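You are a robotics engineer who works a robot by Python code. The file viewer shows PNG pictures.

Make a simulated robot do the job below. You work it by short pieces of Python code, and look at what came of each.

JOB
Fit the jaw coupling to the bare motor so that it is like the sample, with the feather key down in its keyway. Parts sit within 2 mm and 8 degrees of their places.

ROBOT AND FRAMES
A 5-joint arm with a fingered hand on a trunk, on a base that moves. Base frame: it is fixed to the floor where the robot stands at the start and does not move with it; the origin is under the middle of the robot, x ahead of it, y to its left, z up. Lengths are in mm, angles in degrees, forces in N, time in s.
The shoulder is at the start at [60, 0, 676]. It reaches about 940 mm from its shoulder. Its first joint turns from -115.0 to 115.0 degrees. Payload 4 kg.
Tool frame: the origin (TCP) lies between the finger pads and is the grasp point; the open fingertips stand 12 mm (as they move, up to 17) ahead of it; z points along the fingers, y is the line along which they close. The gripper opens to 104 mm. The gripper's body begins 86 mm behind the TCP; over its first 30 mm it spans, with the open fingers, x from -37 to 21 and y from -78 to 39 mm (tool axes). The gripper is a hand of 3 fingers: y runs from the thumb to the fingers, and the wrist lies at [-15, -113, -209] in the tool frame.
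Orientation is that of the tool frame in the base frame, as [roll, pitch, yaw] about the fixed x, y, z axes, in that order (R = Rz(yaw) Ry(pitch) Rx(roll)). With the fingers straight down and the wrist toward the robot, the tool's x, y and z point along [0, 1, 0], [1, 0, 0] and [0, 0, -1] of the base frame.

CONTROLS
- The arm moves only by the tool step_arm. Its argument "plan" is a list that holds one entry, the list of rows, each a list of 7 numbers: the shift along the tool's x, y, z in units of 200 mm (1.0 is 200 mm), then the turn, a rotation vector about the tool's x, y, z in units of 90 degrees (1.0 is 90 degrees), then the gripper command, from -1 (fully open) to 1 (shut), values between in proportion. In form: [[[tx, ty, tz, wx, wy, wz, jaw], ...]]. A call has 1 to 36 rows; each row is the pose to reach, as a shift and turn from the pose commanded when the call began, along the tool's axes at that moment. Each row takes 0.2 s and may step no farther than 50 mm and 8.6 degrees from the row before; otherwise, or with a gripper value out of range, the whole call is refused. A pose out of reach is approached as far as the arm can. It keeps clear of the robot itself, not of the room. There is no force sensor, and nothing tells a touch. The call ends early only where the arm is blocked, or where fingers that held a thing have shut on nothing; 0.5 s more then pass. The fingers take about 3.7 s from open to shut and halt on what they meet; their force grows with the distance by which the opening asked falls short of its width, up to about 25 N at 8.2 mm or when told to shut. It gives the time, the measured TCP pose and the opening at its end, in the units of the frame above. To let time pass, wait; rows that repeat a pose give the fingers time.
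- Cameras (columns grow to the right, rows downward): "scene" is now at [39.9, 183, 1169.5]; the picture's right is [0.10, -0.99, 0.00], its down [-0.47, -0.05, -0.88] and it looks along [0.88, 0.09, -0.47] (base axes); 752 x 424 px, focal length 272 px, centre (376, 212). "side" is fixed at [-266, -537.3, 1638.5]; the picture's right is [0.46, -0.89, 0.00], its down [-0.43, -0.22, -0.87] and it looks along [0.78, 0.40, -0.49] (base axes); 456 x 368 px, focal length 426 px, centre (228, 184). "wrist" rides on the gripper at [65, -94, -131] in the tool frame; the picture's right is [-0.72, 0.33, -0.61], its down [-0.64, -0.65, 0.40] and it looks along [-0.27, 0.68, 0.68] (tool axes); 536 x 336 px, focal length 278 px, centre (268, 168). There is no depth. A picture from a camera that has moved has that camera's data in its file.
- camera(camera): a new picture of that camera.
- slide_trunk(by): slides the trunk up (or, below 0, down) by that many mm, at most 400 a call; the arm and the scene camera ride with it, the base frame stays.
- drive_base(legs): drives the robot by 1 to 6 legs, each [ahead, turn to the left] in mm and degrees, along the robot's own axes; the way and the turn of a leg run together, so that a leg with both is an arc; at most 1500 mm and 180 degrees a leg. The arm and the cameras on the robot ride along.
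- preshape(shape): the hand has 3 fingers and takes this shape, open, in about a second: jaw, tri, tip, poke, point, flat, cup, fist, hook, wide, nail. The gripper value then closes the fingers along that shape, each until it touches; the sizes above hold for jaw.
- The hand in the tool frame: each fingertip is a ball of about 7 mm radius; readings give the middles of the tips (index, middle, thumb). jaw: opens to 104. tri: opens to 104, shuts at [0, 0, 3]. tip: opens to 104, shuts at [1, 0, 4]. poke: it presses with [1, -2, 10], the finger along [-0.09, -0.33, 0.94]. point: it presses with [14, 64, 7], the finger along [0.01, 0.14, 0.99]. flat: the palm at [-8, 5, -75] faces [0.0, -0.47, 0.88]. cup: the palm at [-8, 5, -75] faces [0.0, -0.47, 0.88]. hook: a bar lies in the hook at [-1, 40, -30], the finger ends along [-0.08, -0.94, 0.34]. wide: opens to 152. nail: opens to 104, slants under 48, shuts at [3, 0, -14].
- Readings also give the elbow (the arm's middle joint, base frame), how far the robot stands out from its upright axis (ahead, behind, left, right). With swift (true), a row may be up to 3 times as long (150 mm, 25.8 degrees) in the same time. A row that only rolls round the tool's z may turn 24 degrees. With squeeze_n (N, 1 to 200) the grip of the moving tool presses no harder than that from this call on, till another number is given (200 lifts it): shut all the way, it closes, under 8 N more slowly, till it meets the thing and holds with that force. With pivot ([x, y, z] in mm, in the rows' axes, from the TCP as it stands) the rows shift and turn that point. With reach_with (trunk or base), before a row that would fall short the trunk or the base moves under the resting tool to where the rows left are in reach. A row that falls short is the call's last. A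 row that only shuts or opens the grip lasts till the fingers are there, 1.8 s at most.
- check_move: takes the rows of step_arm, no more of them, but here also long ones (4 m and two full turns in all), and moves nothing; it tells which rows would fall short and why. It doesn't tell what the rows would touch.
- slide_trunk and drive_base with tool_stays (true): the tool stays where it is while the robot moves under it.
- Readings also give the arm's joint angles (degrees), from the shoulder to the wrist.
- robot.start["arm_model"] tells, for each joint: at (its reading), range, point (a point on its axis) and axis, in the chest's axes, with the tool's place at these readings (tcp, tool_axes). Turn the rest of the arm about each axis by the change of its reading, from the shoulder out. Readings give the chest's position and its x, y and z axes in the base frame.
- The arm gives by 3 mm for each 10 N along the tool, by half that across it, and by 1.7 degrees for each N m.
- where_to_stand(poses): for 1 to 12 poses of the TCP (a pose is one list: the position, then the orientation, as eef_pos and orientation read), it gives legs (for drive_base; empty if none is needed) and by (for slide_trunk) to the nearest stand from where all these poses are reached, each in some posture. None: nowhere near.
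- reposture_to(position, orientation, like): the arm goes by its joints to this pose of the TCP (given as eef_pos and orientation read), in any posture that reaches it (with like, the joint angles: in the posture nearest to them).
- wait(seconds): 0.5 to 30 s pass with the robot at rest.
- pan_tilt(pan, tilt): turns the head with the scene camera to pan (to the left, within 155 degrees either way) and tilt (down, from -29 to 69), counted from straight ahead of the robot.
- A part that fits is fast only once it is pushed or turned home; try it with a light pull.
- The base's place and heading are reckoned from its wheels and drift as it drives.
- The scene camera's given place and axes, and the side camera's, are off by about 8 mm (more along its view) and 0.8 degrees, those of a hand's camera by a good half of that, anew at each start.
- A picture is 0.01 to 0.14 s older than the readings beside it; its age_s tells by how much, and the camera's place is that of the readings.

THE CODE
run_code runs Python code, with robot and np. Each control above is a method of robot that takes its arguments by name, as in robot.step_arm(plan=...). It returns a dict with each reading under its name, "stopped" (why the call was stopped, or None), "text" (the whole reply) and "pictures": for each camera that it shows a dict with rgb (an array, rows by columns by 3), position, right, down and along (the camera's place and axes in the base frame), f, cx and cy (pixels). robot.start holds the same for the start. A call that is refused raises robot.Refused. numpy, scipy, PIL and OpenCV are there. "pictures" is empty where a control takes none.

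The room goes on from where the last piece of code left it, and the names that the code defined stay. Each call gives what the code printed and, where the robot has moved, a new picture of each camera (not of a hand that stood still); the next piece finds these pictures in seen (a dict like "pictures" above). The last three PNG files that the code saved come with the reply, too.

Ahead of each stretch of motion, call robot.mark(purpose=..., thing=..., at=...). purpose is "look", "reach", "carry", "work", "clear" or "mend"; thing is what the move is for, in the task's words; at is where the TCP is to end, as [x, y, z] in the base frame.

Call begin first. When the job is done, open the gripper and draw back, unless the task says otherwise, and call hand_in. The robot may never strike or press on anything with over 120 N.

Request:
begin()

```text
The code runs in /workdir/runs/start0.
time_s: 0.0
eef_pos: [135.5, 273.3, 1205.4]
orientation: [151.5, -3.0, 159.7]
gripper_width: 103.5
shape: jaw
fingertips: [[6.1, 57.9, 3.8], [-11.3, 59.0, 3.8], [-0.5, -59.1, 2.1]]
joint angles: [-71.1, -17.8, 0.0, 48.9, 0.0, 83.3, 3.3]
elbow: [39.7, -61.0, 1010.9]
trunk travel left (down, up): [-189.0, 801.0]
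robot x, y, heading: [-0.4, -1.4, -0.2]
stands out: [286.0, 286.0, 337.0, 326.0]
chest position: [1.0, -0.3, 676.1]
chest axes: [[1.0, 0.0, 0.0], [0.0, 1.0, -0.0001], [0.0, 0.0001, 1.0]]
head pan, tilt: [5.7, 28.1]
at 0 s; pictures: scene, wrist, side
```

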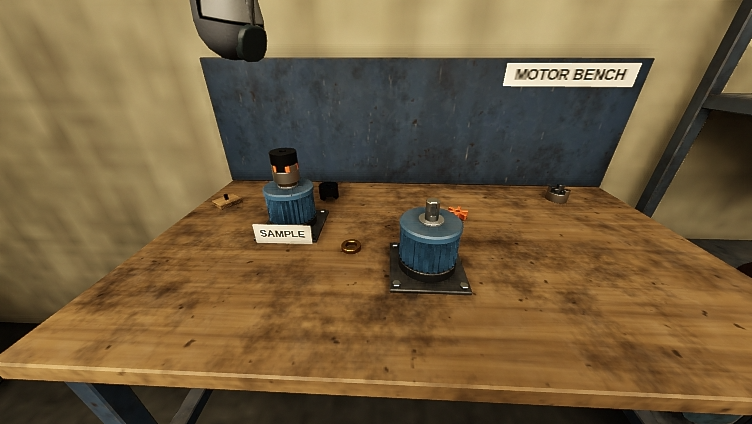

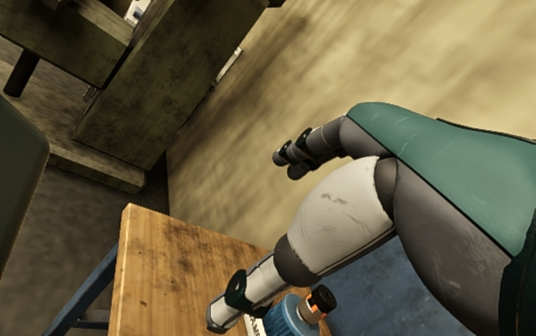

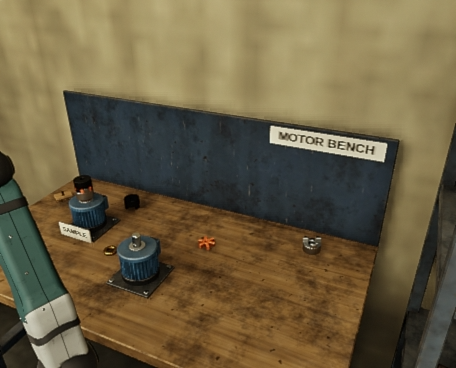

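```python
import json
from PIL import Image
s=robot.start
for k,v in s.items():
    if k!='pictures': print(k, v)
for n,p in s['pictures'].items():
    print(n,{k:v for k,v in p.items() if k!='rgb'}, p['rgb'].shape)
def crop(p,box,sc,name):
    im=Image.fromarray(p['rgb'].astype('uint8')).crop(box)
    im=im.resize((int(im.width*sc),int(im.height*sc)),Image.BICUBIC); im.save(name)
P=s['pictures']
crop(P['scene'],(200,130,380,270),6,'a.png')
crop(P['scene'],(370,170,590,310),5,'b.png')
crop(P['side'],(40,160,340,310),4,'c.png')
```

```text
stopped None
text time_s: 0.0
eef_pos: [135.5, 273.3, 1205.4]
orientation: [151.5, -3.0, 159.7]
gripper_width: 103.5
shape: jaw
fingertips: [[6.1, 57.9, 3.8], [-11.3, 59.0, 3.8], [-0.5, -59.1, 2.1]]
joint angles: [-71.1, -17.8, 0.0, 48.9, 0.0, 83.3, 3.3]
elbow: [39.7, -61.0, 1010.9]
trunk travel left (down, up): [-189.0, 801.0]
robot x, y, heading: [-0.4, -1.4, -0.2]
stands out: [286.0, 286.0, 337.0, 326.0]
chest position: [1.0, -0.3, 676.1]
chest axes: [[1.0, 0.0, 0.0], [0.0, 1.0, -0.0001], [0.0, 0.0001, 1.0]]
head pan, tilt: [5.7, 28.1]
time_s 0.0
eef_pos [135.5, 273.3, 1205.4]
orientation [151.5, -3.0, 159.7]
gripper_width 103.5
shape jaw
fingertips [[6.1, 57.9, 3.8], [-11.3, 59.0, 3.8], [-0.5, -59.1, 2.1]]
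joint angles [-71.1, -17.8, 0.0, 48.9, 0.0, 83.3, 3.3]
elbow [39.7, -61.0, 1010.9]
trunk travel left (down, up) [-189.0, 801.0]
robot x, y, heading [-0.4, -1.4, -0.2]
stands out [286.0, 286.0, 337.0, 326.0]
chest position [1.0, -0.3, 676.1]
chest axes [[1.0, 0.0, 0.0], [0.0, 1.0, -0.0001], [0.0, 0.0001, 1.0]]
head pan, tilt [5.7, 28.1]
arm_model {'at': [-71.11, -17.76, 0.0, 48.92, 0.0, 83.3, 3.33], 'range': [[-112.0, 112.0], [-18.0, 155.0], [0.0, 0.0], [2.0, 147.0], [0.0, 0.0], [-115.0, 115.0], [-172.0, 172.0]], 'point': [[60.0, 0.0, -99.9], [60.0, -0.1, 0.1], [50.0, -29.4, 97.0], [38.0, -64.4, 334.7], [46.7, -39.1, 451.1], [87.1, 78.9, 657.5], [107.7, 139.2, 628.5]], 'axis': [[0.0, 0.0001, -1.0], [-0.9461, 0.3238, 0.0], [0.0, 0.0, 0.0], [-0.9461, 0.3238, 0.0], [0.0, 0.0, 0.0], [-0.9461, 0.3238, 0.0], [0.2947, 0.8613, -0.4139]], 'slides': [False, False, False, False, False, False, False], 'tcp': [135.7, 273.8, 528.8], 'tool_axes': [[-0.9368, 0.346, 0.0529], [0.3281, 0.8155, 0.4767], [0.1218, 0.4639, -0.8775]]}
scene {'position': array([  39.9,  183. , 1169.5]), 'right': array([ 9.96e-02, -9.95e-01,  1.00e-04]), 'down': array([-0.4689, -0.047 , -0.882 ]), 'along': array([ 0.8776,  0.0878, -0.4712]), 'f': 271.7, 'cx': 376.0, 'cy': 212.0, 'age_s': 0.047} (424, 752, 3)
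wrist {'position': array([  26.3,  158.9, 1279.7]), 'right': array([ 0.7061, -0.2664,  0.6561]), 'down': array([ 0.436 , -0.5664, -0.6993]), 'along': array([ 0.5579,  0.7799, -0.2838]), 'f': 278.4, 'cx': 268.0, 'cy': 168.0, 'age_s': 0.039} (336, 536, 3)
side {'position': array([-266. , -537.3, 1638.5]), 'right': array([ 0.46  , -0.8879,  0.    ]), 'down': array([-0.432 , -0.2238, -0.8737]), 'along': array([ 0.7758,  0.4019, -0.4865]), 'f': 425.6, 'cx': 228.0, 'cy': 184.0, 'age_s': 0.03} (368, 456, 3)
at 0 s; pictures: a.png, b.png, c.png
```

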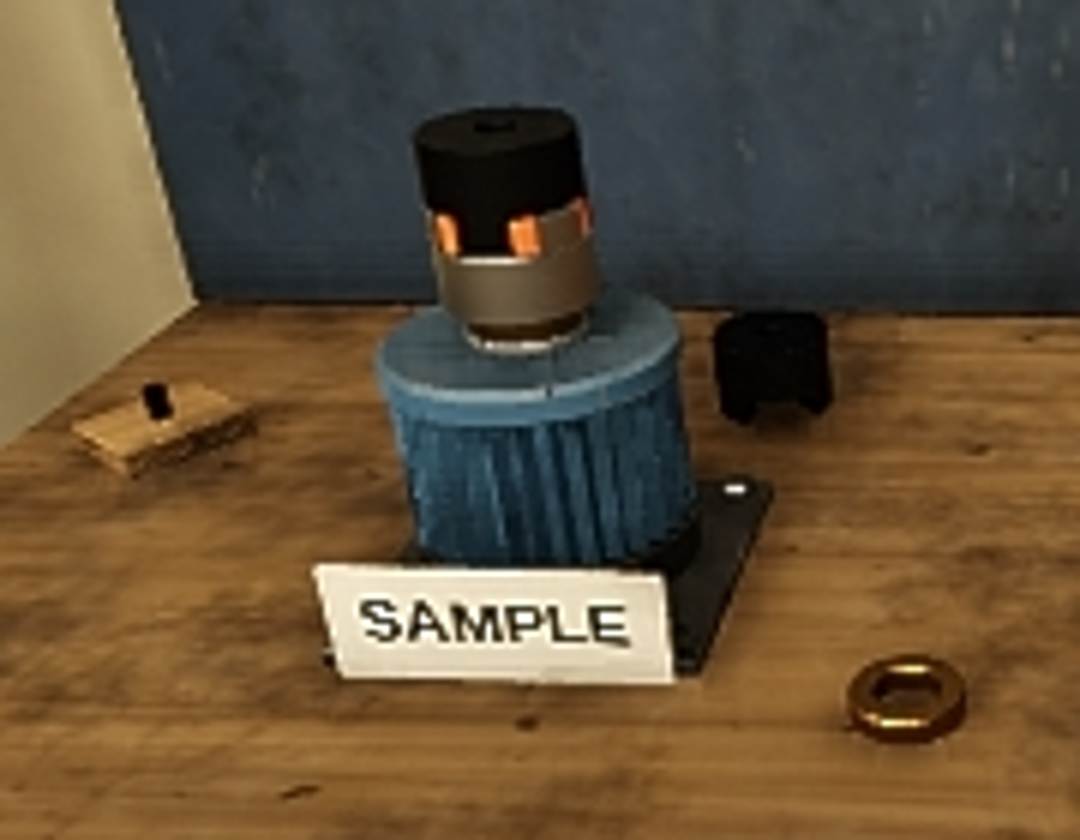

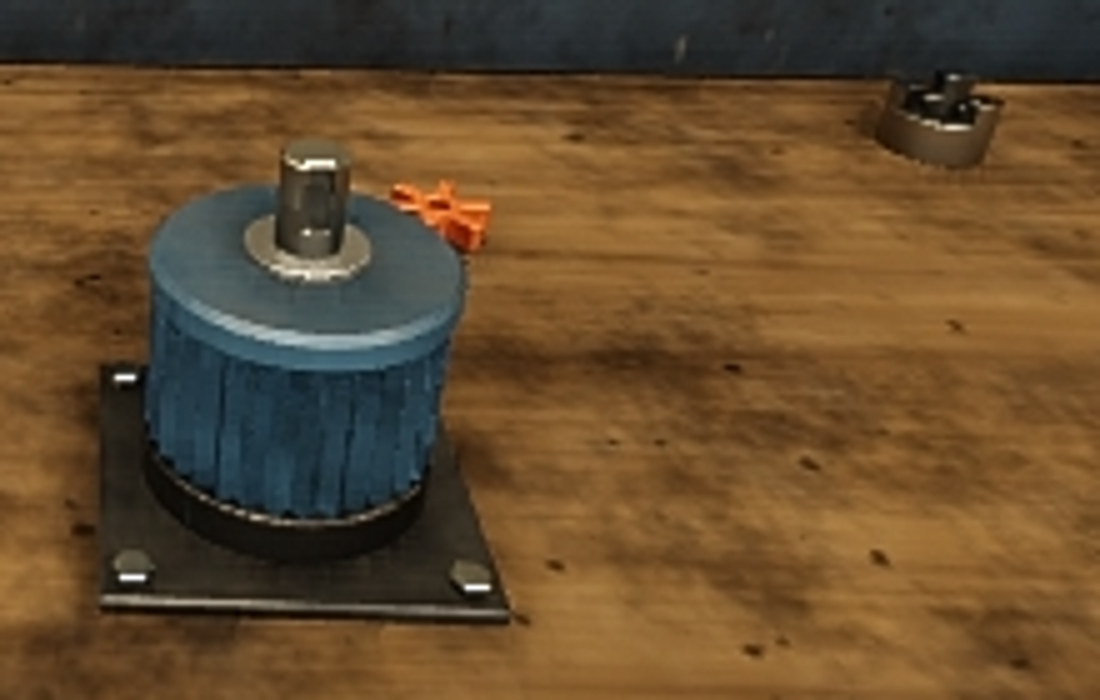

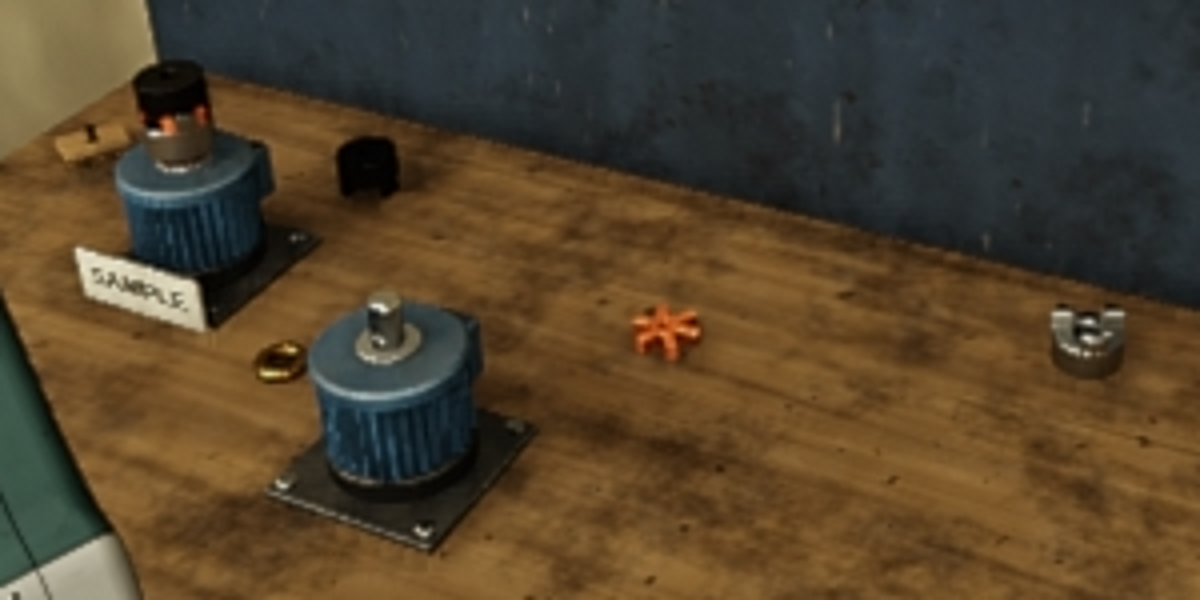

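```python
np.set_printoptions(precision=2,suppress=True)
def ray(p,u,v):
    d=np.array(p['along'])+np.array(p['right'])*(u-p['cx'])/p['f']+np.array(p['down'])*(v-p['cy'])/p['f']
    return np.array(p['position'],float),d/np.linalg.norm(d)
def tri(obs):
    A=np.zeros((3,3));b=np.zeros(3)
    for p,u,v in obs:
        o,d=ray(p,u,v);M=np.eye(3)-np.outer(d,d);A+=M;b+=M@o
    X=np.linalg.solve(A,b)
    res=[np.linalg.norm(np.cross(X-ray(p,u,v)[0],ray(p,u,v)[1])) for p,u,v in obs]
    return X,np.round(res,1)
def onz(p,u,v,z):
    o,d=ray(p,u,v);return o+d*(z-o[2])/d[2]
def proj(p,X):
    d=np.asarray(X,float)-np.array(p['position']);z=d@np.array(p['along'])
    return np.stack([p['cx']+p['f']*(d@np.array(p['right']))/z,p['cy']+p['f']*(d@np.array(p['down']))/z],-1)
S=P['scene'];D=P['side']
a=lambda x,y:(S,200+x/6,130+y/6)
b=lambda x,y:(S,370+x/5,170+y/5)
c=lambda x,y:(D,40+x/4,160+y/4)
for n,o in dict(ring=[a(906,690),c(281,357)],shafttop=[b(316,152),c(384,298)],spider=[b(442,203),c(667,325)],hub=[b(940,108),c(1088,335)],black=[a(772,324),c(367,146)],sampletop=[a(496,127),c(169,72)],keytop=[a(154,385),c(91,126)],boltFL=[b(133,563),c(283,481)],boltFR=[b(472,573),c(424,526)],bolt=[a(735,487),c(297,236)]).items():
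    print(n,*tri(o))
crop(S,(415,195,450,230),25,'a.png')
crop(D,(122,225,152,255),25,'b.png')
crop(S,(205,185,250,215),20,'c.png')
```

```text
ring [513.88 282.19 820.47] [9.7 9.7]
shafttop [463.07 124.14 960.87] [8.7 8.7]
spider [677.52  28.37 831.33] [10.7 10.7]
hub [ 807.47 -274.95  840.69] [11.5 11.5]
black [750.46 385.77 860.8 ] [12.1 12.1]
sampletop [ 577.05  426.35 1006.27] [10.1 10.1]
keytop [665.72 645.09 855.72] [13.5 13.5]
boltFL [403.1  180.98 823.34] [9.7 9.7]
boltFR [409.47  62.51 825.32] [8.5 8.5]
bolt [642.87 378.23 829.26] [11.4 11.4]
at 0 s; pictures: a.png, b.png, c.png
```

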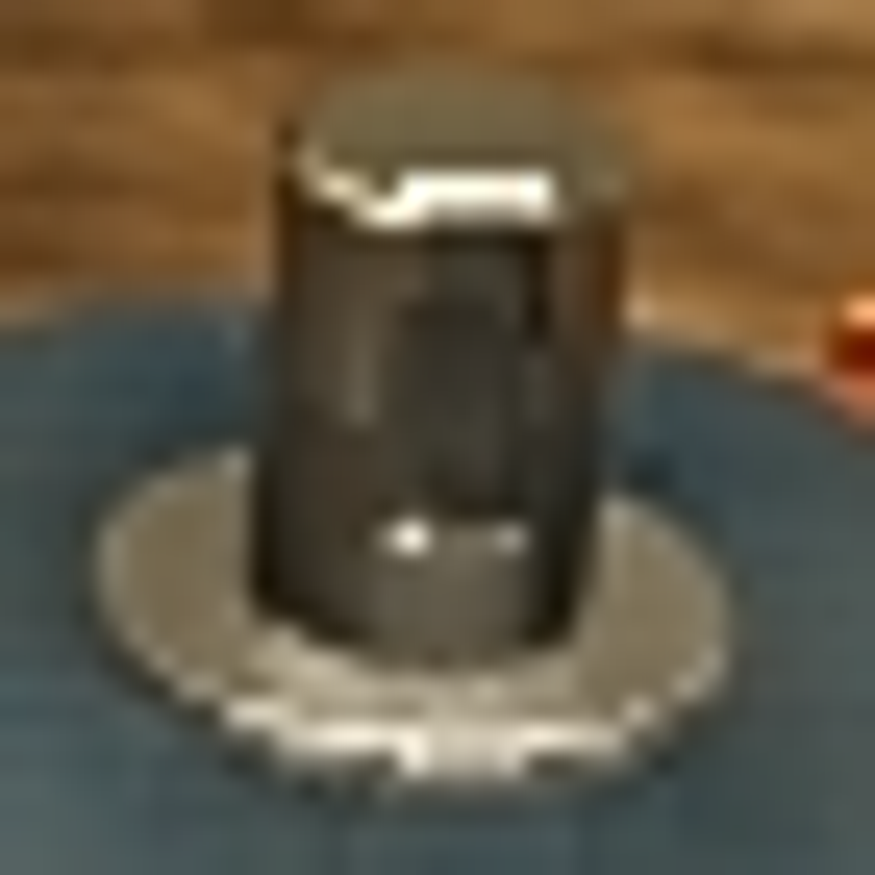

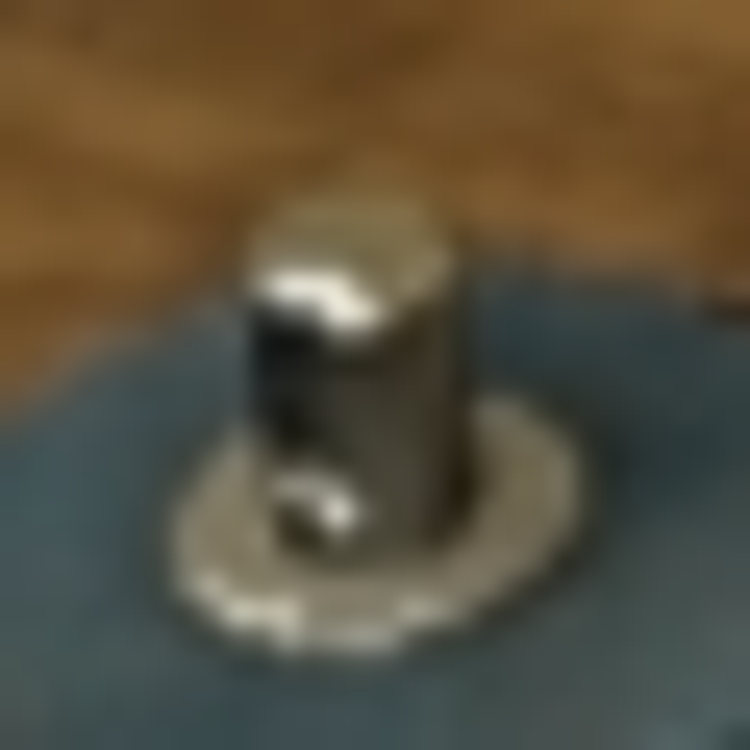

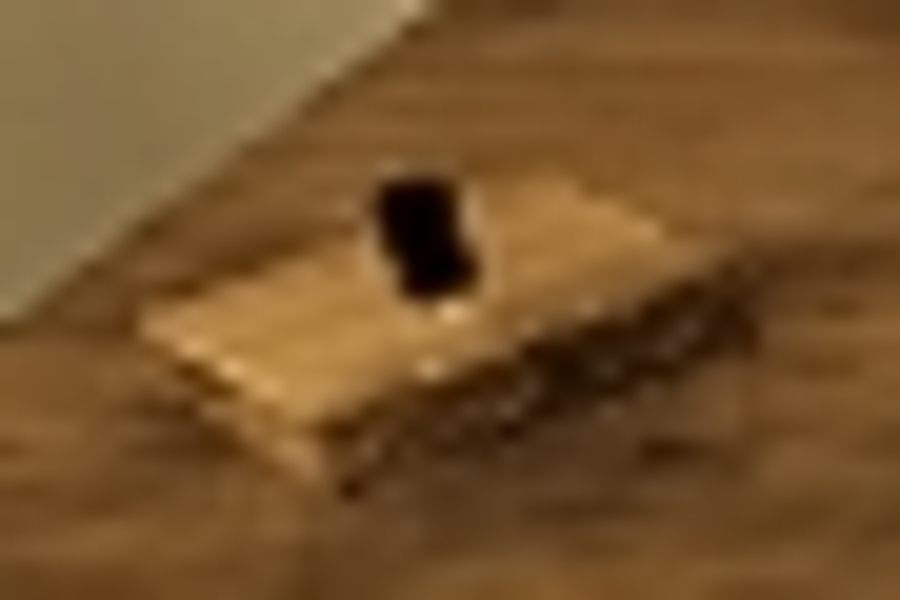

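```python
for n,(u,v) in dict(FL=(0,360),Fm=(376,381),FR=(751,401),BL=(233,181),BR=(601,187),R=(751,279),L=(0,351)).items():
    print(n,onz(S,u,v,818))
for n,(u,v) in dict(BR=(379,246),R=(350,367),F1=(0,292),F2=(150,360)).items():
    print(n,onz(D,u,v,818))
from scipy.spatial.transform import Rotation as Rot
from scipy.optimize import least_squares
AM=s['arm_model']
def fk_chest(q):
    R=np.eye(3);t=np.zeros(3);pts=[]
    for i in range(7):
        ax=np.array(AM['axis'][i]);p=np.array(AM['point'][i])
        pts.append(R@p+t)
        if np.linalg.norm(ax)<.5: continue
        Ri=Rot.from_rotvec(ax/np.linalg.norm(ax)*np.radians(q[i]-AM['at'][i])).as_matrix()
        t=R@(p-Ri@p)+t;R=R@Ri
    return R@np.array(AM['tcp'])+t,R@np.array(AM['tool_axes']).T,np.array(pts)
print(fk_chest([0,0,0,0,0,0,0]))
print(fk_chest([0,30,0,60,0,53,0]))
print(Rot.from_euler('xyz',s['orientation'],degrees=True).as_matrix())
crop(S,(0,0,752,424),2,'a.png')
crop(D,(295,228,328,260),25,'b.png')
crop(S,(540,178,576,208),25,'c.png')
print([m for m in dir(robot) if not m.startswith('_')])
```

```text
FL [218.77 714.49 818.  ]
Fm [241.86 203.19 818.  ]
FR [ 263.16 -244.2   818.  ]
BL [873.25 768.02 818.  ]
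BR [ 944.18 -476.67  818.  ]
R [ 499.05 -479.15  818.  ]
L [230.36 731.92 818.  ]
BR [ 905.14 -464.74  818.  ]
R [ 421.01 -488.62  818.  ]
F1 [220.3  413.61 818.  ]
F2 [230.33 -80.43 818.  ]
(array([ 95.16,  14.94, 929.55]), array([[ 0. , -0.8,  0.6],
       [ 1. ,  0. , -0. ],
       [ 0. ,  0.6,  0.8]]), array([[ 60.  ,   0.  , -99.9 ],
       [ 59.91,  -0.04,   0.1 ],
       [ 60.  ,  -0.07, 101.83],
       [ 97.29,  -0.07, 339.48],
       [ 59.97,  -0.11, 452.93],
       [ 59.92,  -0.15, 694.09],
       [ 59.94,  -0.11, 764.1 ]]))
(array([730.15,  14.96, 103.44]), array([[ 0.,  1.,  0.],
       [ 1., -0.,  0.],
       [ 0.,  0., -1.]]), array([[ 60.  ,   0.  , -99.9 ],
       [ 59.91,  -0.04,   0.1 ],
       [110.85,  -0.07,  88.16],
       [261.97,  -0.08, 275.32],
       [375.43,  -0.12, 312.65],
       [616.58,  -0.15, 312.69],
       [658.7 ,  -0.12, 256.77]]))
[[-0.94  0.33  0.12]
 [ 0.35  0.82  0.46]
 [ 0.05  0.48 -0.88]]
['Refused', 'start']
at 0 s; pictures: a.png, b.png, c.png
```

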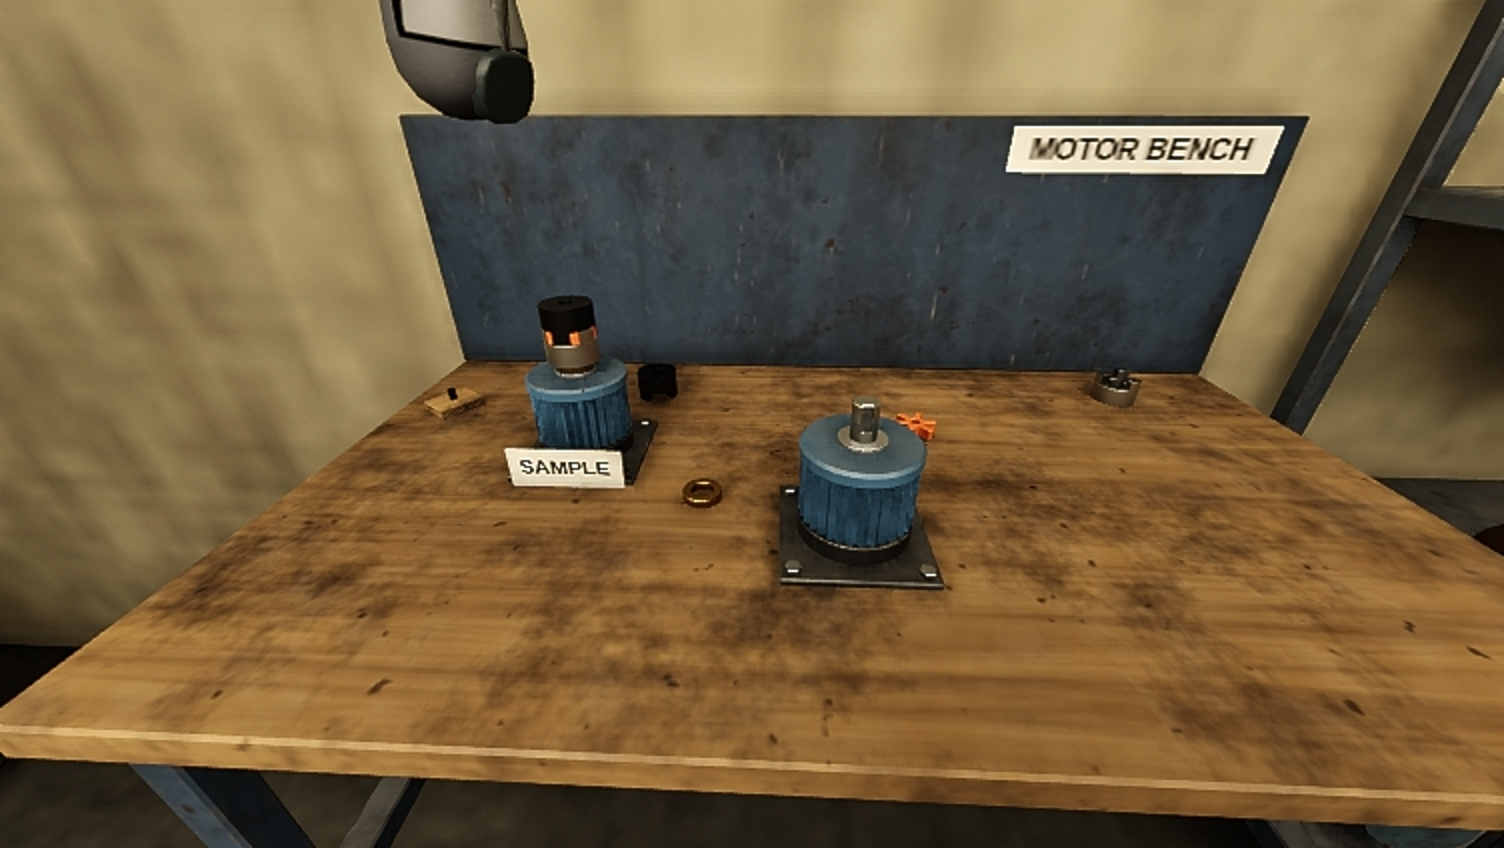

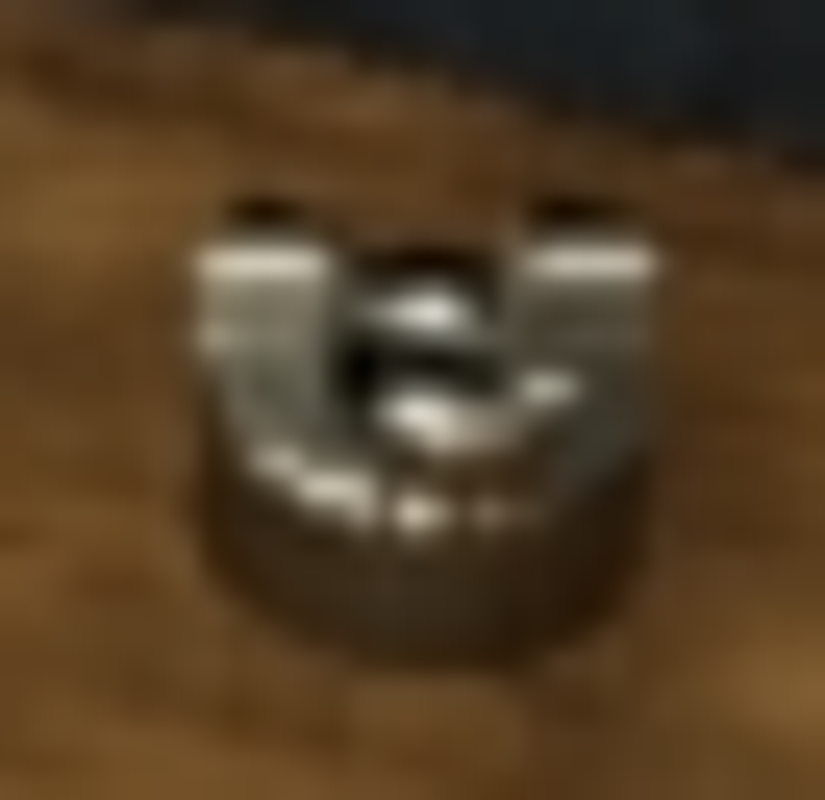

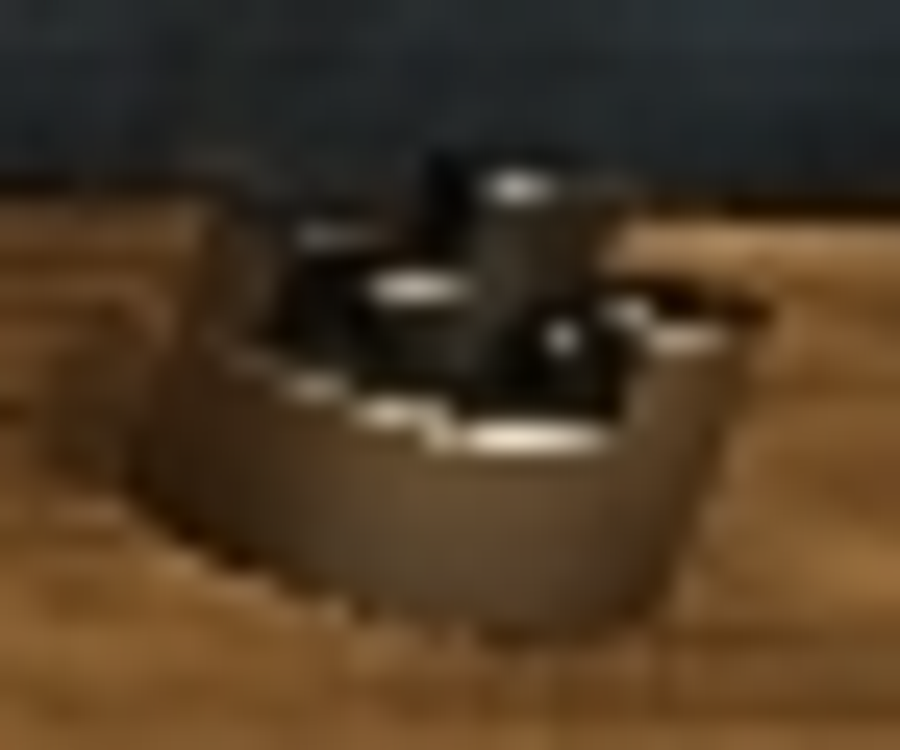

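```python
import pickle,cv2
LOG=[]   # all wrist/scene pictures with readings
ST=dict(r=s,base=np.array([0.,0.,0.]),jaw=-1.0)
def Rof(r): return Rot.from_euler('xyz',r['orientation'],degrees=True).as_matrix()
ST['p']=np.array(s['eef_pos']);ST['R']=Rof(s)
Rz=lambda a:Rot.from_euler('z',a,degrees=True).as_matrix()
Ry=lambda a:Rot.from_euler('y',a,degrees=True).as_matrix()
Rx=lambda a:Rot.from_euler('x',a,degrees=True).as_matrix()
t0,R0,pts0=fk_chest([0]*7)
R0=Rot.from_matrix(R0).as_matrix()
WR=R0.T@(pts0[5]-t0);print('wrist in tool',WR)
ang=np.degrees(np.arctan2(R0[0,2],R0[2,2]));print(ang)
RD=np.array([[0,1,0],[1,0,0],[0,0,-1.]])
PD=180-ang
R0=Ry(-PD)@RD
def shoulder(base=None):
    b=ST['base'] if base is None else base
    return np.array([b[0]+60*np.cos(np.radians(b[2])),b[1]+60*np.sin(np.radians(b[2]))])
def az_for(pos,dp=0,roll=0,sh=None):
    sh=shoulder() if sh is None else sh
    Rl=Ry(PD+dp)@Rz(roll)@R0
    lat=-(Rl@WR)[1]
    d=np.array(pos[:2])-sh
    return np.degrees(np.arctan2(d[1],d[0])-np.arcsin(lat/np.linalg.norm(d))),Rl
def R_for(pos,dp=0,roll=0,sh=None):
    az,Rl=az_for(pos,dp,roll,sh);return Rz(az)@Rl
def decomp(R):
    az,p,r=Rot.from_matrix(R@R0.T).as_euler('ZYZ',degrees=True);return az,p-PD,r
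def jaw_of(w): return float(np.clip(1-2*w/104,-1,1))
def rows_of(poses):
    out=[]
    for p,R,j in poses:
        out.append(list(map(float,ST['R'].T@(p-ST['p'])/200))+list(map(float,np.degrees(Rot.from_matrix(ST['R'].T@R).as_rotvec())/90))+[float(j)])
    return out
def path(wps,step=35,jaw=None,dp=0,roll=0,smooth=True,n=None):
    """flowing path through waypoints, orientation kept feasible for the 5-joint arm"""
    pts=np.array([ST['p']]+[np.array(w,float) for w in wps])
    if smooth and len(pts)>2:
        q=[pts[0]]
        for i in range(1,len(pts)-1):
            a_,b_,c_=pts[i-1:i+2];r_=min(40,np.linalg.norm(a_-b_)*.45,np.linalg.norm(c_-b_)*.45)
            A=b_+(a_-b_)/np.linalg.norm(a_-b_)*r_;C=b_+(c_-b_)/np.linalg.norm(c_-b_)*r_
            q+=[(1-t)**2*A+2*t*(1-t)*b_+t*t*C for t in np.linspace(0,1,9)]
        pts=np.array(q+[pts[-1]])
    L=np.r_[0,np.cumsum(np.linalg.norm(np.diff(pts,axis=0),axis=1)+1e-9)]
    _,dp0,r0=decomp(ST['R'])
    j1=ST['jaw'] if jaw is None else jaw
    n=n or max(1,int(np.ceil(L[-1]/step)))
    while True:
        t=np.arange(1,n+1)/n
        if n>=4: t=t-0.3*np.sin(2*np.pi*t)/(2*np.pi)
        out=[]
        for u in t:
            p=np.array([np.interp(u*L[-1],L,pts[:,k]) for k in range(3)])
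            out.append((p,R_for(p,dp0+(dp-dp0)*u,r0+(roll-r0)*u),j1))
        pp=[(ST['p'],ST['R'],0)]+out
        if max(np.degrees(Rot.from_matrix(x[1].T@y[1]).magnitude()) for x,y in zip(pp,pp[1:]))<8.3 and max(np.linalg.norm(x[0]-y[0]) for x,y in zip(pp,pp[1:]))<49: return out
        n+=1
def show(r):
    print({k:r.get(k) for k in ['stopped','time_s','eef_pos','orientation','gripper_width','fingertips','joint angles','robot x, y, heading','chest position']})
def run(poses,**kw):
    r=robot.step_arm(plan=[rows_of(poses)],**kw)
    ST['r']=r;ST['jaw']=poses[-1][2]
    if r['stopped']:
        print(r['text']);ST['p']=np.array(r['eef_pos']);ST['R']=Rof(r)
    else: ST['p'],ST['R']=poses[-1][0].copy(),poses[-1][1]
    show(r);print(' err',np.array(r['eef_pos'])-poses[-1][0],np.degrees(Rot.from_matrix(Rof(r)@poses[-1][1].T).as_rotvec()))
    return r
def snap(tag):
    e=dict(tag=tag,cmd=(ST['p'].copy(),ST['R'].copy()),base=ST['base'].copy(),r={k:v for k,v in ST['r'].items() if k!='pictures'})
    for cam in ['wrist','scene','side']:
        e[cam]=robot.camera(camera=cam)['pictures'][cam]
    LOG.append(e);pickle.dump(LOG,open('log.pkl','wb'));print('snap',len(LOG)-1,tag);return e
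print(decomp(ST['R']),az_for(ST['p'],*decomp(ST['R'])[1:])[0])
snap('start')
pl=path([[490,280,1010]],jaw=jaw_of(70))
print(len(pl),robot.check_move(plan=[rows_of(pl)])['text'])
pl=path([[490,280,1010],[514,282,835]],jaw=jaw_of(70))
print(len(pl),robot.check_move(plan=[rows_of(pl)])['text'])
R=R_for([514,282,835]);print('cam',np.array([514,282,835])+R@[65,-94,-131],'wrist',np.array([514,282,835])+R@WR)
print('sign',onz(*a(338,680),818),onz(*a(675,683),818),tri([a(668,575),c(200,282)]))
print('ring',onz(*a(906,690),826),onz(*c(281,357),826))
```

```text
wrist in tool [ -15.1  -113.54 -209.26]
36.995000769062194
(np.float64(71.06661092450446), np.float64(-28.535787662004225), np.float64(3.296349239468194)) 71.09923653876503
snap 0 start
12 every row is in reach
fingertips at the last pose, as now bent (base frame): [[536.0, 316.0, 1007.0], [546.0, 302.0, 1006.0], [440.0, 250.0, 1008.0]]
17 would fall short: row 3, 4, 5, 6, 7, 8, 9, 10, 11, 12, 13, 14, 15, 16, 17 (row 3: joint 2 at its end (1 is at the shoulder); short by 29.0 mm and 4.0 degrees; another posture of the arm reaches the last pose; with reach_with the robot looks for a place from which the rows are in reach)
fingertips at the last pose, as now bent (base frame): [[561.0, 317.0, 832.0], [571.0, 303.0, 831.0], [463.0, 253.0, 833.0]]
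cam [400.06 290.84 966.  ] wrist [ 423.5   211.79 1044.26]
sign [518.21 502.39 818.  ] [528.94 375.61 818.  ] (array([521.61, 367.19, 859.4 ]), array([10., 10.]))
ring [521.88 286.14 826.  ] [496.54 265.76 826.  ]
at 0 s; pictures: scene, wrist, side
```

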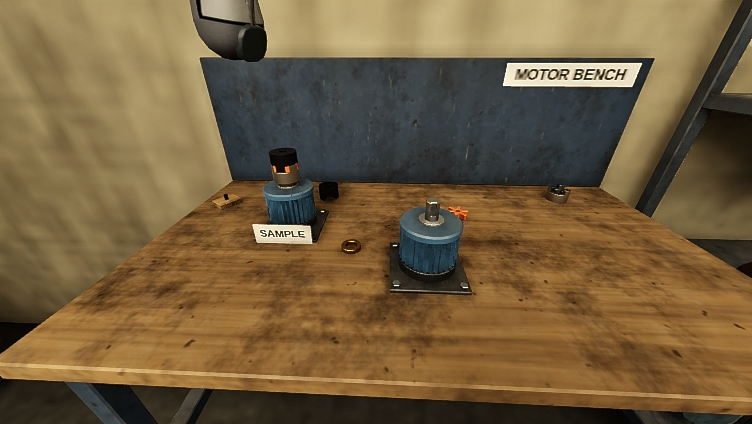

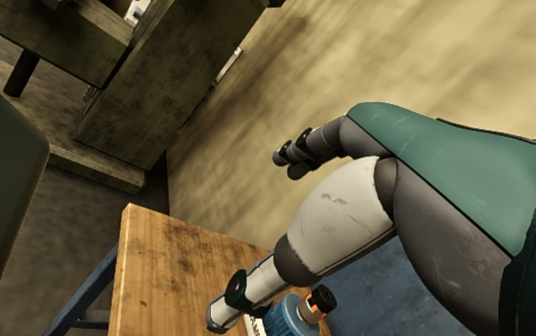

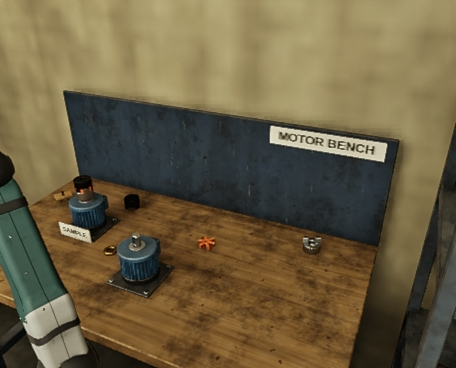

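```python
robot.mark(purpose='reach',thing='brass spacer ring',at=[514,282,830])
r=run(path([[490,272,1000]],jaw=jaw_of(70),n=12))
print(r['pictures'].keys())
e=snap('ring hi')
def camtool(e):
    R=Rof(e['r']);w=e['wrist'];return R.T@(w['position']-np.array(e['r']['eef_pos'])),R.T@np.array([w['right'],w['down'],w['along']]).T
for x in LOG: print(*camtool(x))
crop(e['wrist'],(0,0,536,336),2.5,'a.png')
crop(e['scene'],(150,0,600,300),3,'b.png')
```

```text
{'stopped': None, 'time_s': 2.9, 'eef_pos': [488.8, 273.5, 999.8], 'orientation': [-179.7, -0.1, 120.5], 'gripper_width': 70.7, 'fingertips': [[5.2, 41.3, 3.4], [-11.0, 41.6, 4.4], [-0.4, -42.2, 3.0]], 'joint angles': [-30.7, 12.0, 0.0, 48.2, 0.0, 83.1, 0.2], 'robot x, y, heading': [-0.4, -1.4, -0.2], 'chest position': [1.0, -0.3, 676.1]}
 err [-1.2  1.5 -0.2] [-0.07  0.31 -0.11]
dict_keys([])
snap 1 ring hi
[  66.53  -93.75 -131.6 ] [[-0.72 -0.64 -0.27]
 [ 0.33 -0.65  0.68]
 [-0.61  0.4   0.68]]
[  65.62  -94.94 -131.19] [[-0.72 -0.64 -0.27]
 [ 0.33 -0.65  0.68]
 [-0.61  0.4   0.68]]
at 3 s; pictures: scene, wrist, side, a.png, b.png
```

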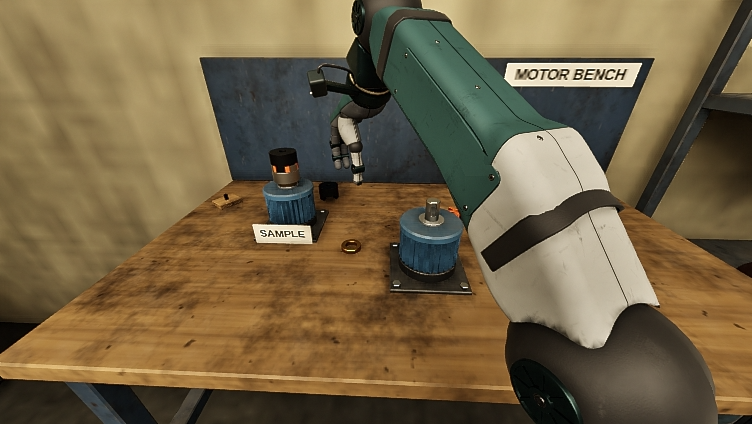

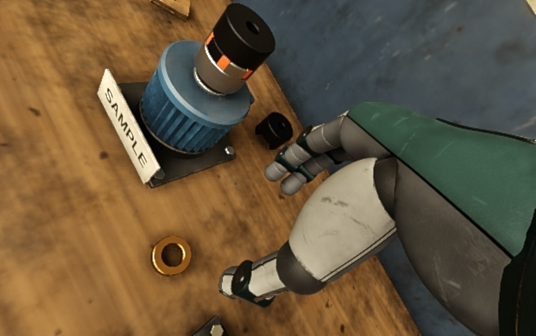

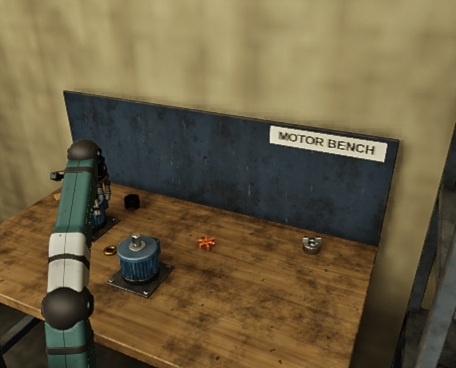

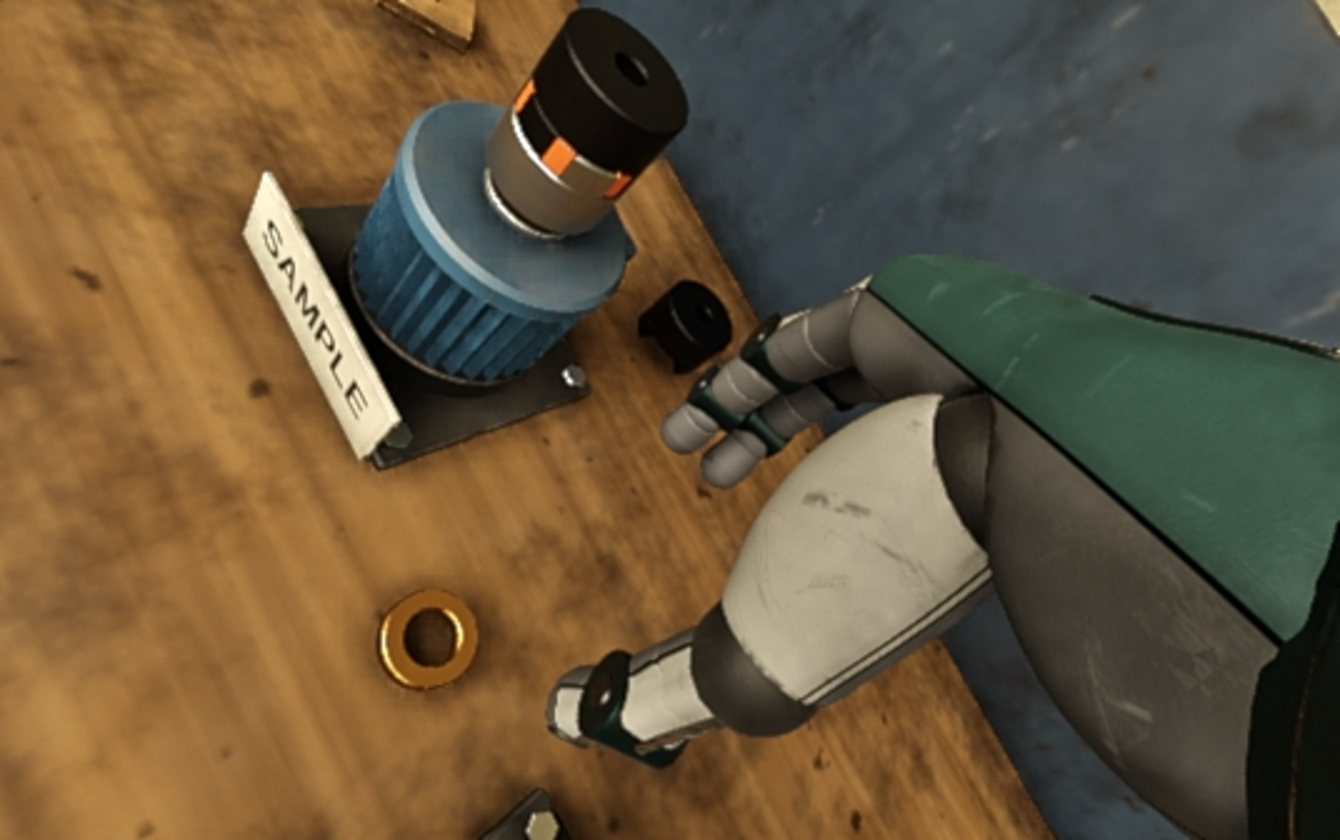

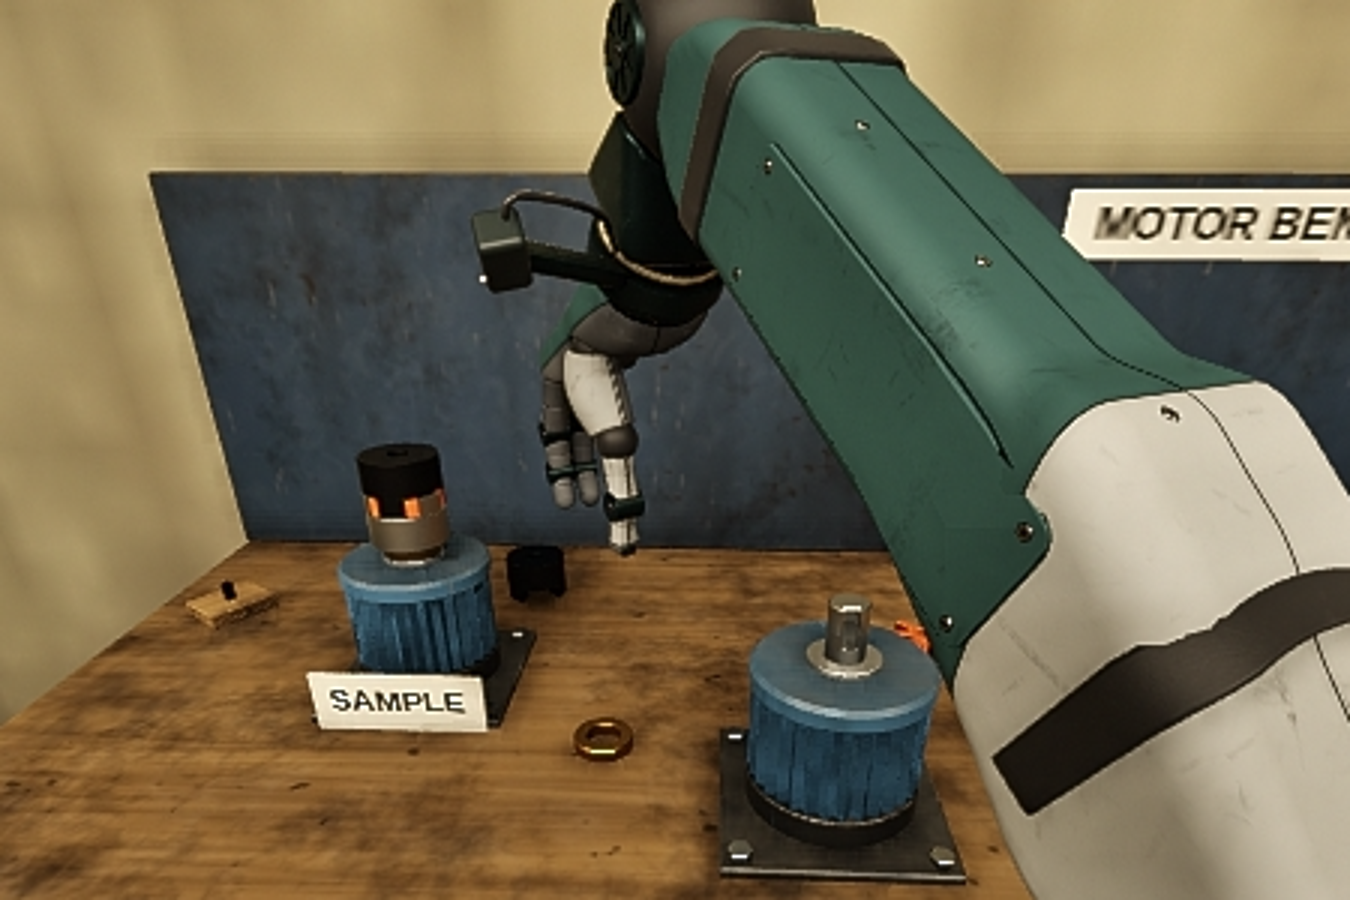

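```python
W=LOG[1]['wrist']
w=lambda x,y:(W,x/2.5,y/2.5)
print('ring',tri([w(432,636),a(906,690)]),tri([w(432,636),c(281,357)]))
print('sample',tri([w(632,69),a(496,127)]),tri([w(632,69),c(169,72)]))
print('bolt',tri([w(574,376),a(735,487)]),tri([w(574,376),c(297,236)]))
print('spot',tri([w(260,388),a(526,723)]),tri([w(86,278),a(300,793)]))
np.set_printoptions(precision=4)
for x in LOG:
    p,R=x['cmd'];ww=x['wrist'];print(R.T@(ww['position']-p),R.T@np.array([ww['right'],ww['down'],ww['along']]).T, camtool(x)[1])
    print(x['scene']['position'],x['scene']['along'],fk_chest(x['r']['joint angles'])[0])
np.set_printoptions(precision=2)
crop(W,(141,226,201,286),15,'a.png')
crop(W,(180,0,290,110),9,'b.png')
```

```text
ring (array([494.26, 280.41, 845.62]), array([0.2, 0.2])) (array([509.2 , 280.08, 811.58]), array([0.8, 0.8]))
sample (array([ 556.81,  418.71, 1017.74]), array([4.8, 4.8])) (array([599.62, 445.35, 984.75]), array([3.1, 3.1]))
bolt (array([613.72, 370.33, 856.91]), array([2.1, 2.1])) (array([650.66, 382.44, 812.12]), array([2.1, 2.1]))
spot (array([475.12, 406.43, 836.06]), array([2.6, 2.6])) (array([434.7 , 466.58, 832.56]), array([2.9, 2.9]))
[  66.5306  -93.7487 -131.5954] [[-0.7193 -0.6412 -0.2672]
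 [ 0.3272 -0.652   0.684 ]
 [-0.6128  0.4046  0.6788]] [[-0.7193 -0.6412 -0.2672]
 [ 0.3272 -0.652   0.684 ]
 [-0.6128  0.4046  0.6788]]
[  39.9  183.  1169.5] [ 0.8776  0.0878 -0.4712] [135.622  273.364  529.1124]
[  67.4775  -94.3936 -131.6   ] [[-0.7203 -0.6393 -0.269 ]
 [ 0.3283 -0.6561  0.6796]
 [-0.6109  0.4013  0.6826]] [[-0.7186 -0.6413 -0.2688]
 [ 0.3266 -0.6527  0.6837]
 [-0.6139  0.4036  0.6786]]
[  39.9  183.1 1169.5] [ 0.8776  0.0878 -0.4712] [489.6769 272.6688 323.1659]
at 3 s; pictures: a.png, b.png
```

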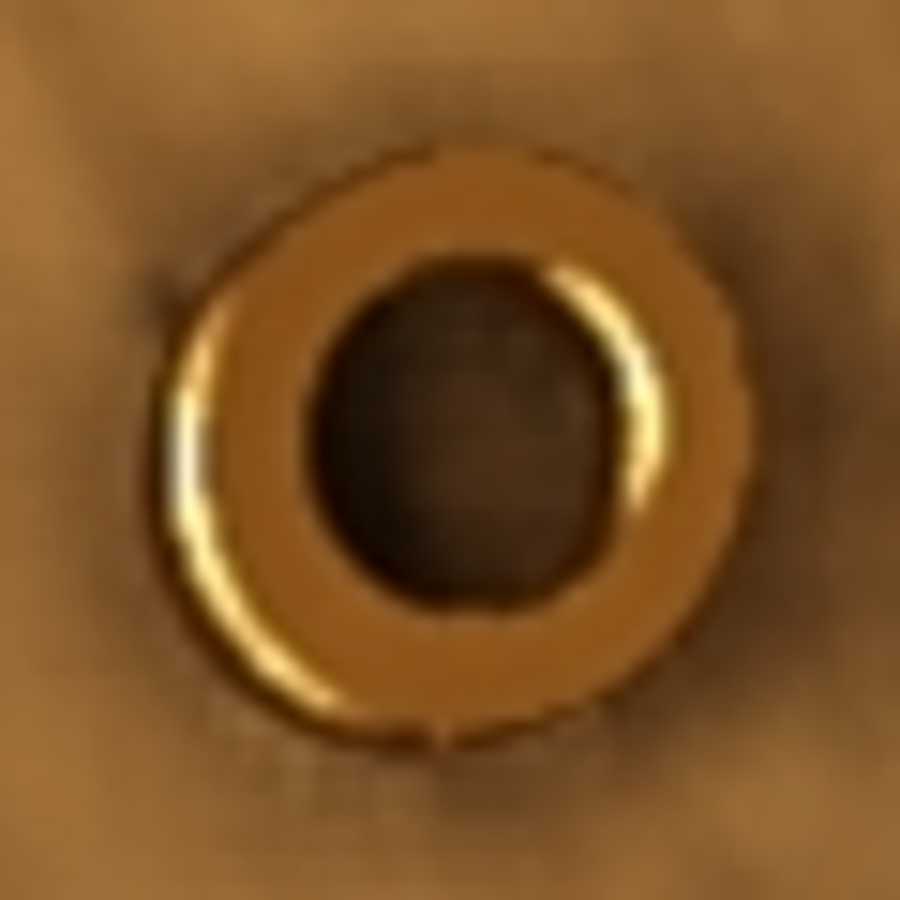

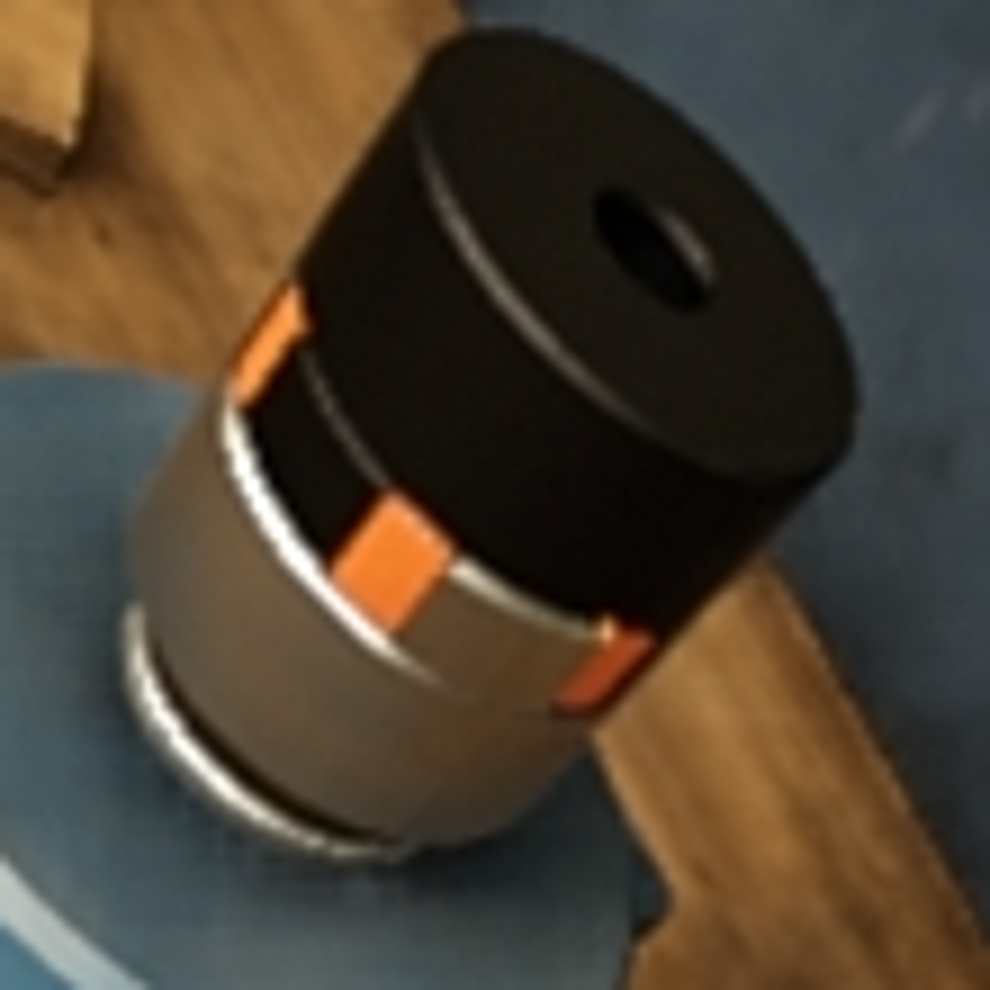

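```python
robot.mark(purpose='reach',thing='brass spacer ring',at=[500,280,835])
r=run(path([[500,280,885]],step=30))
e=snap('ring mid')
print(camtool(e)[0],e['cmd'][1].T@(e['wrist']['position']-e['cmd'][0]))
crop(e['wrist'],(0,0,536,336),2.5,'a.png')
crop(e['scene'],(280,130,420,270),7,'b.png')
```

```text
{'stopped': None, 'time_s': 4.3, 'eef_pos': [500.6, 279.4, 885.1], 'orientation': [-179.8, -0.2, 120.6], 'gripper_width': 70.7, 'fingertips': [[5.2, 41.3, 3.4], [-11.0, 41.6, 4.4], [-0.4, -42.2, 3.0]], 'joint angles': [-30.8, 4.2, 0.0, 78.6, 0.0, 60.5, 0.3], 'robot x, y, heading': [-0.4, -1.4, -0.2], 'chest position': [1.0, -0.3, 676.1]}
 err [ 0.6 -0.6  0.1] [ 0.07  0.27 -0.21]
snap 2 ring mid
[  66.62  -94.46 -129.14] [  65.69  -93.56 -129.8 ]
at 4 s; pictures: scene, wrist, side, a.png, b.png
```

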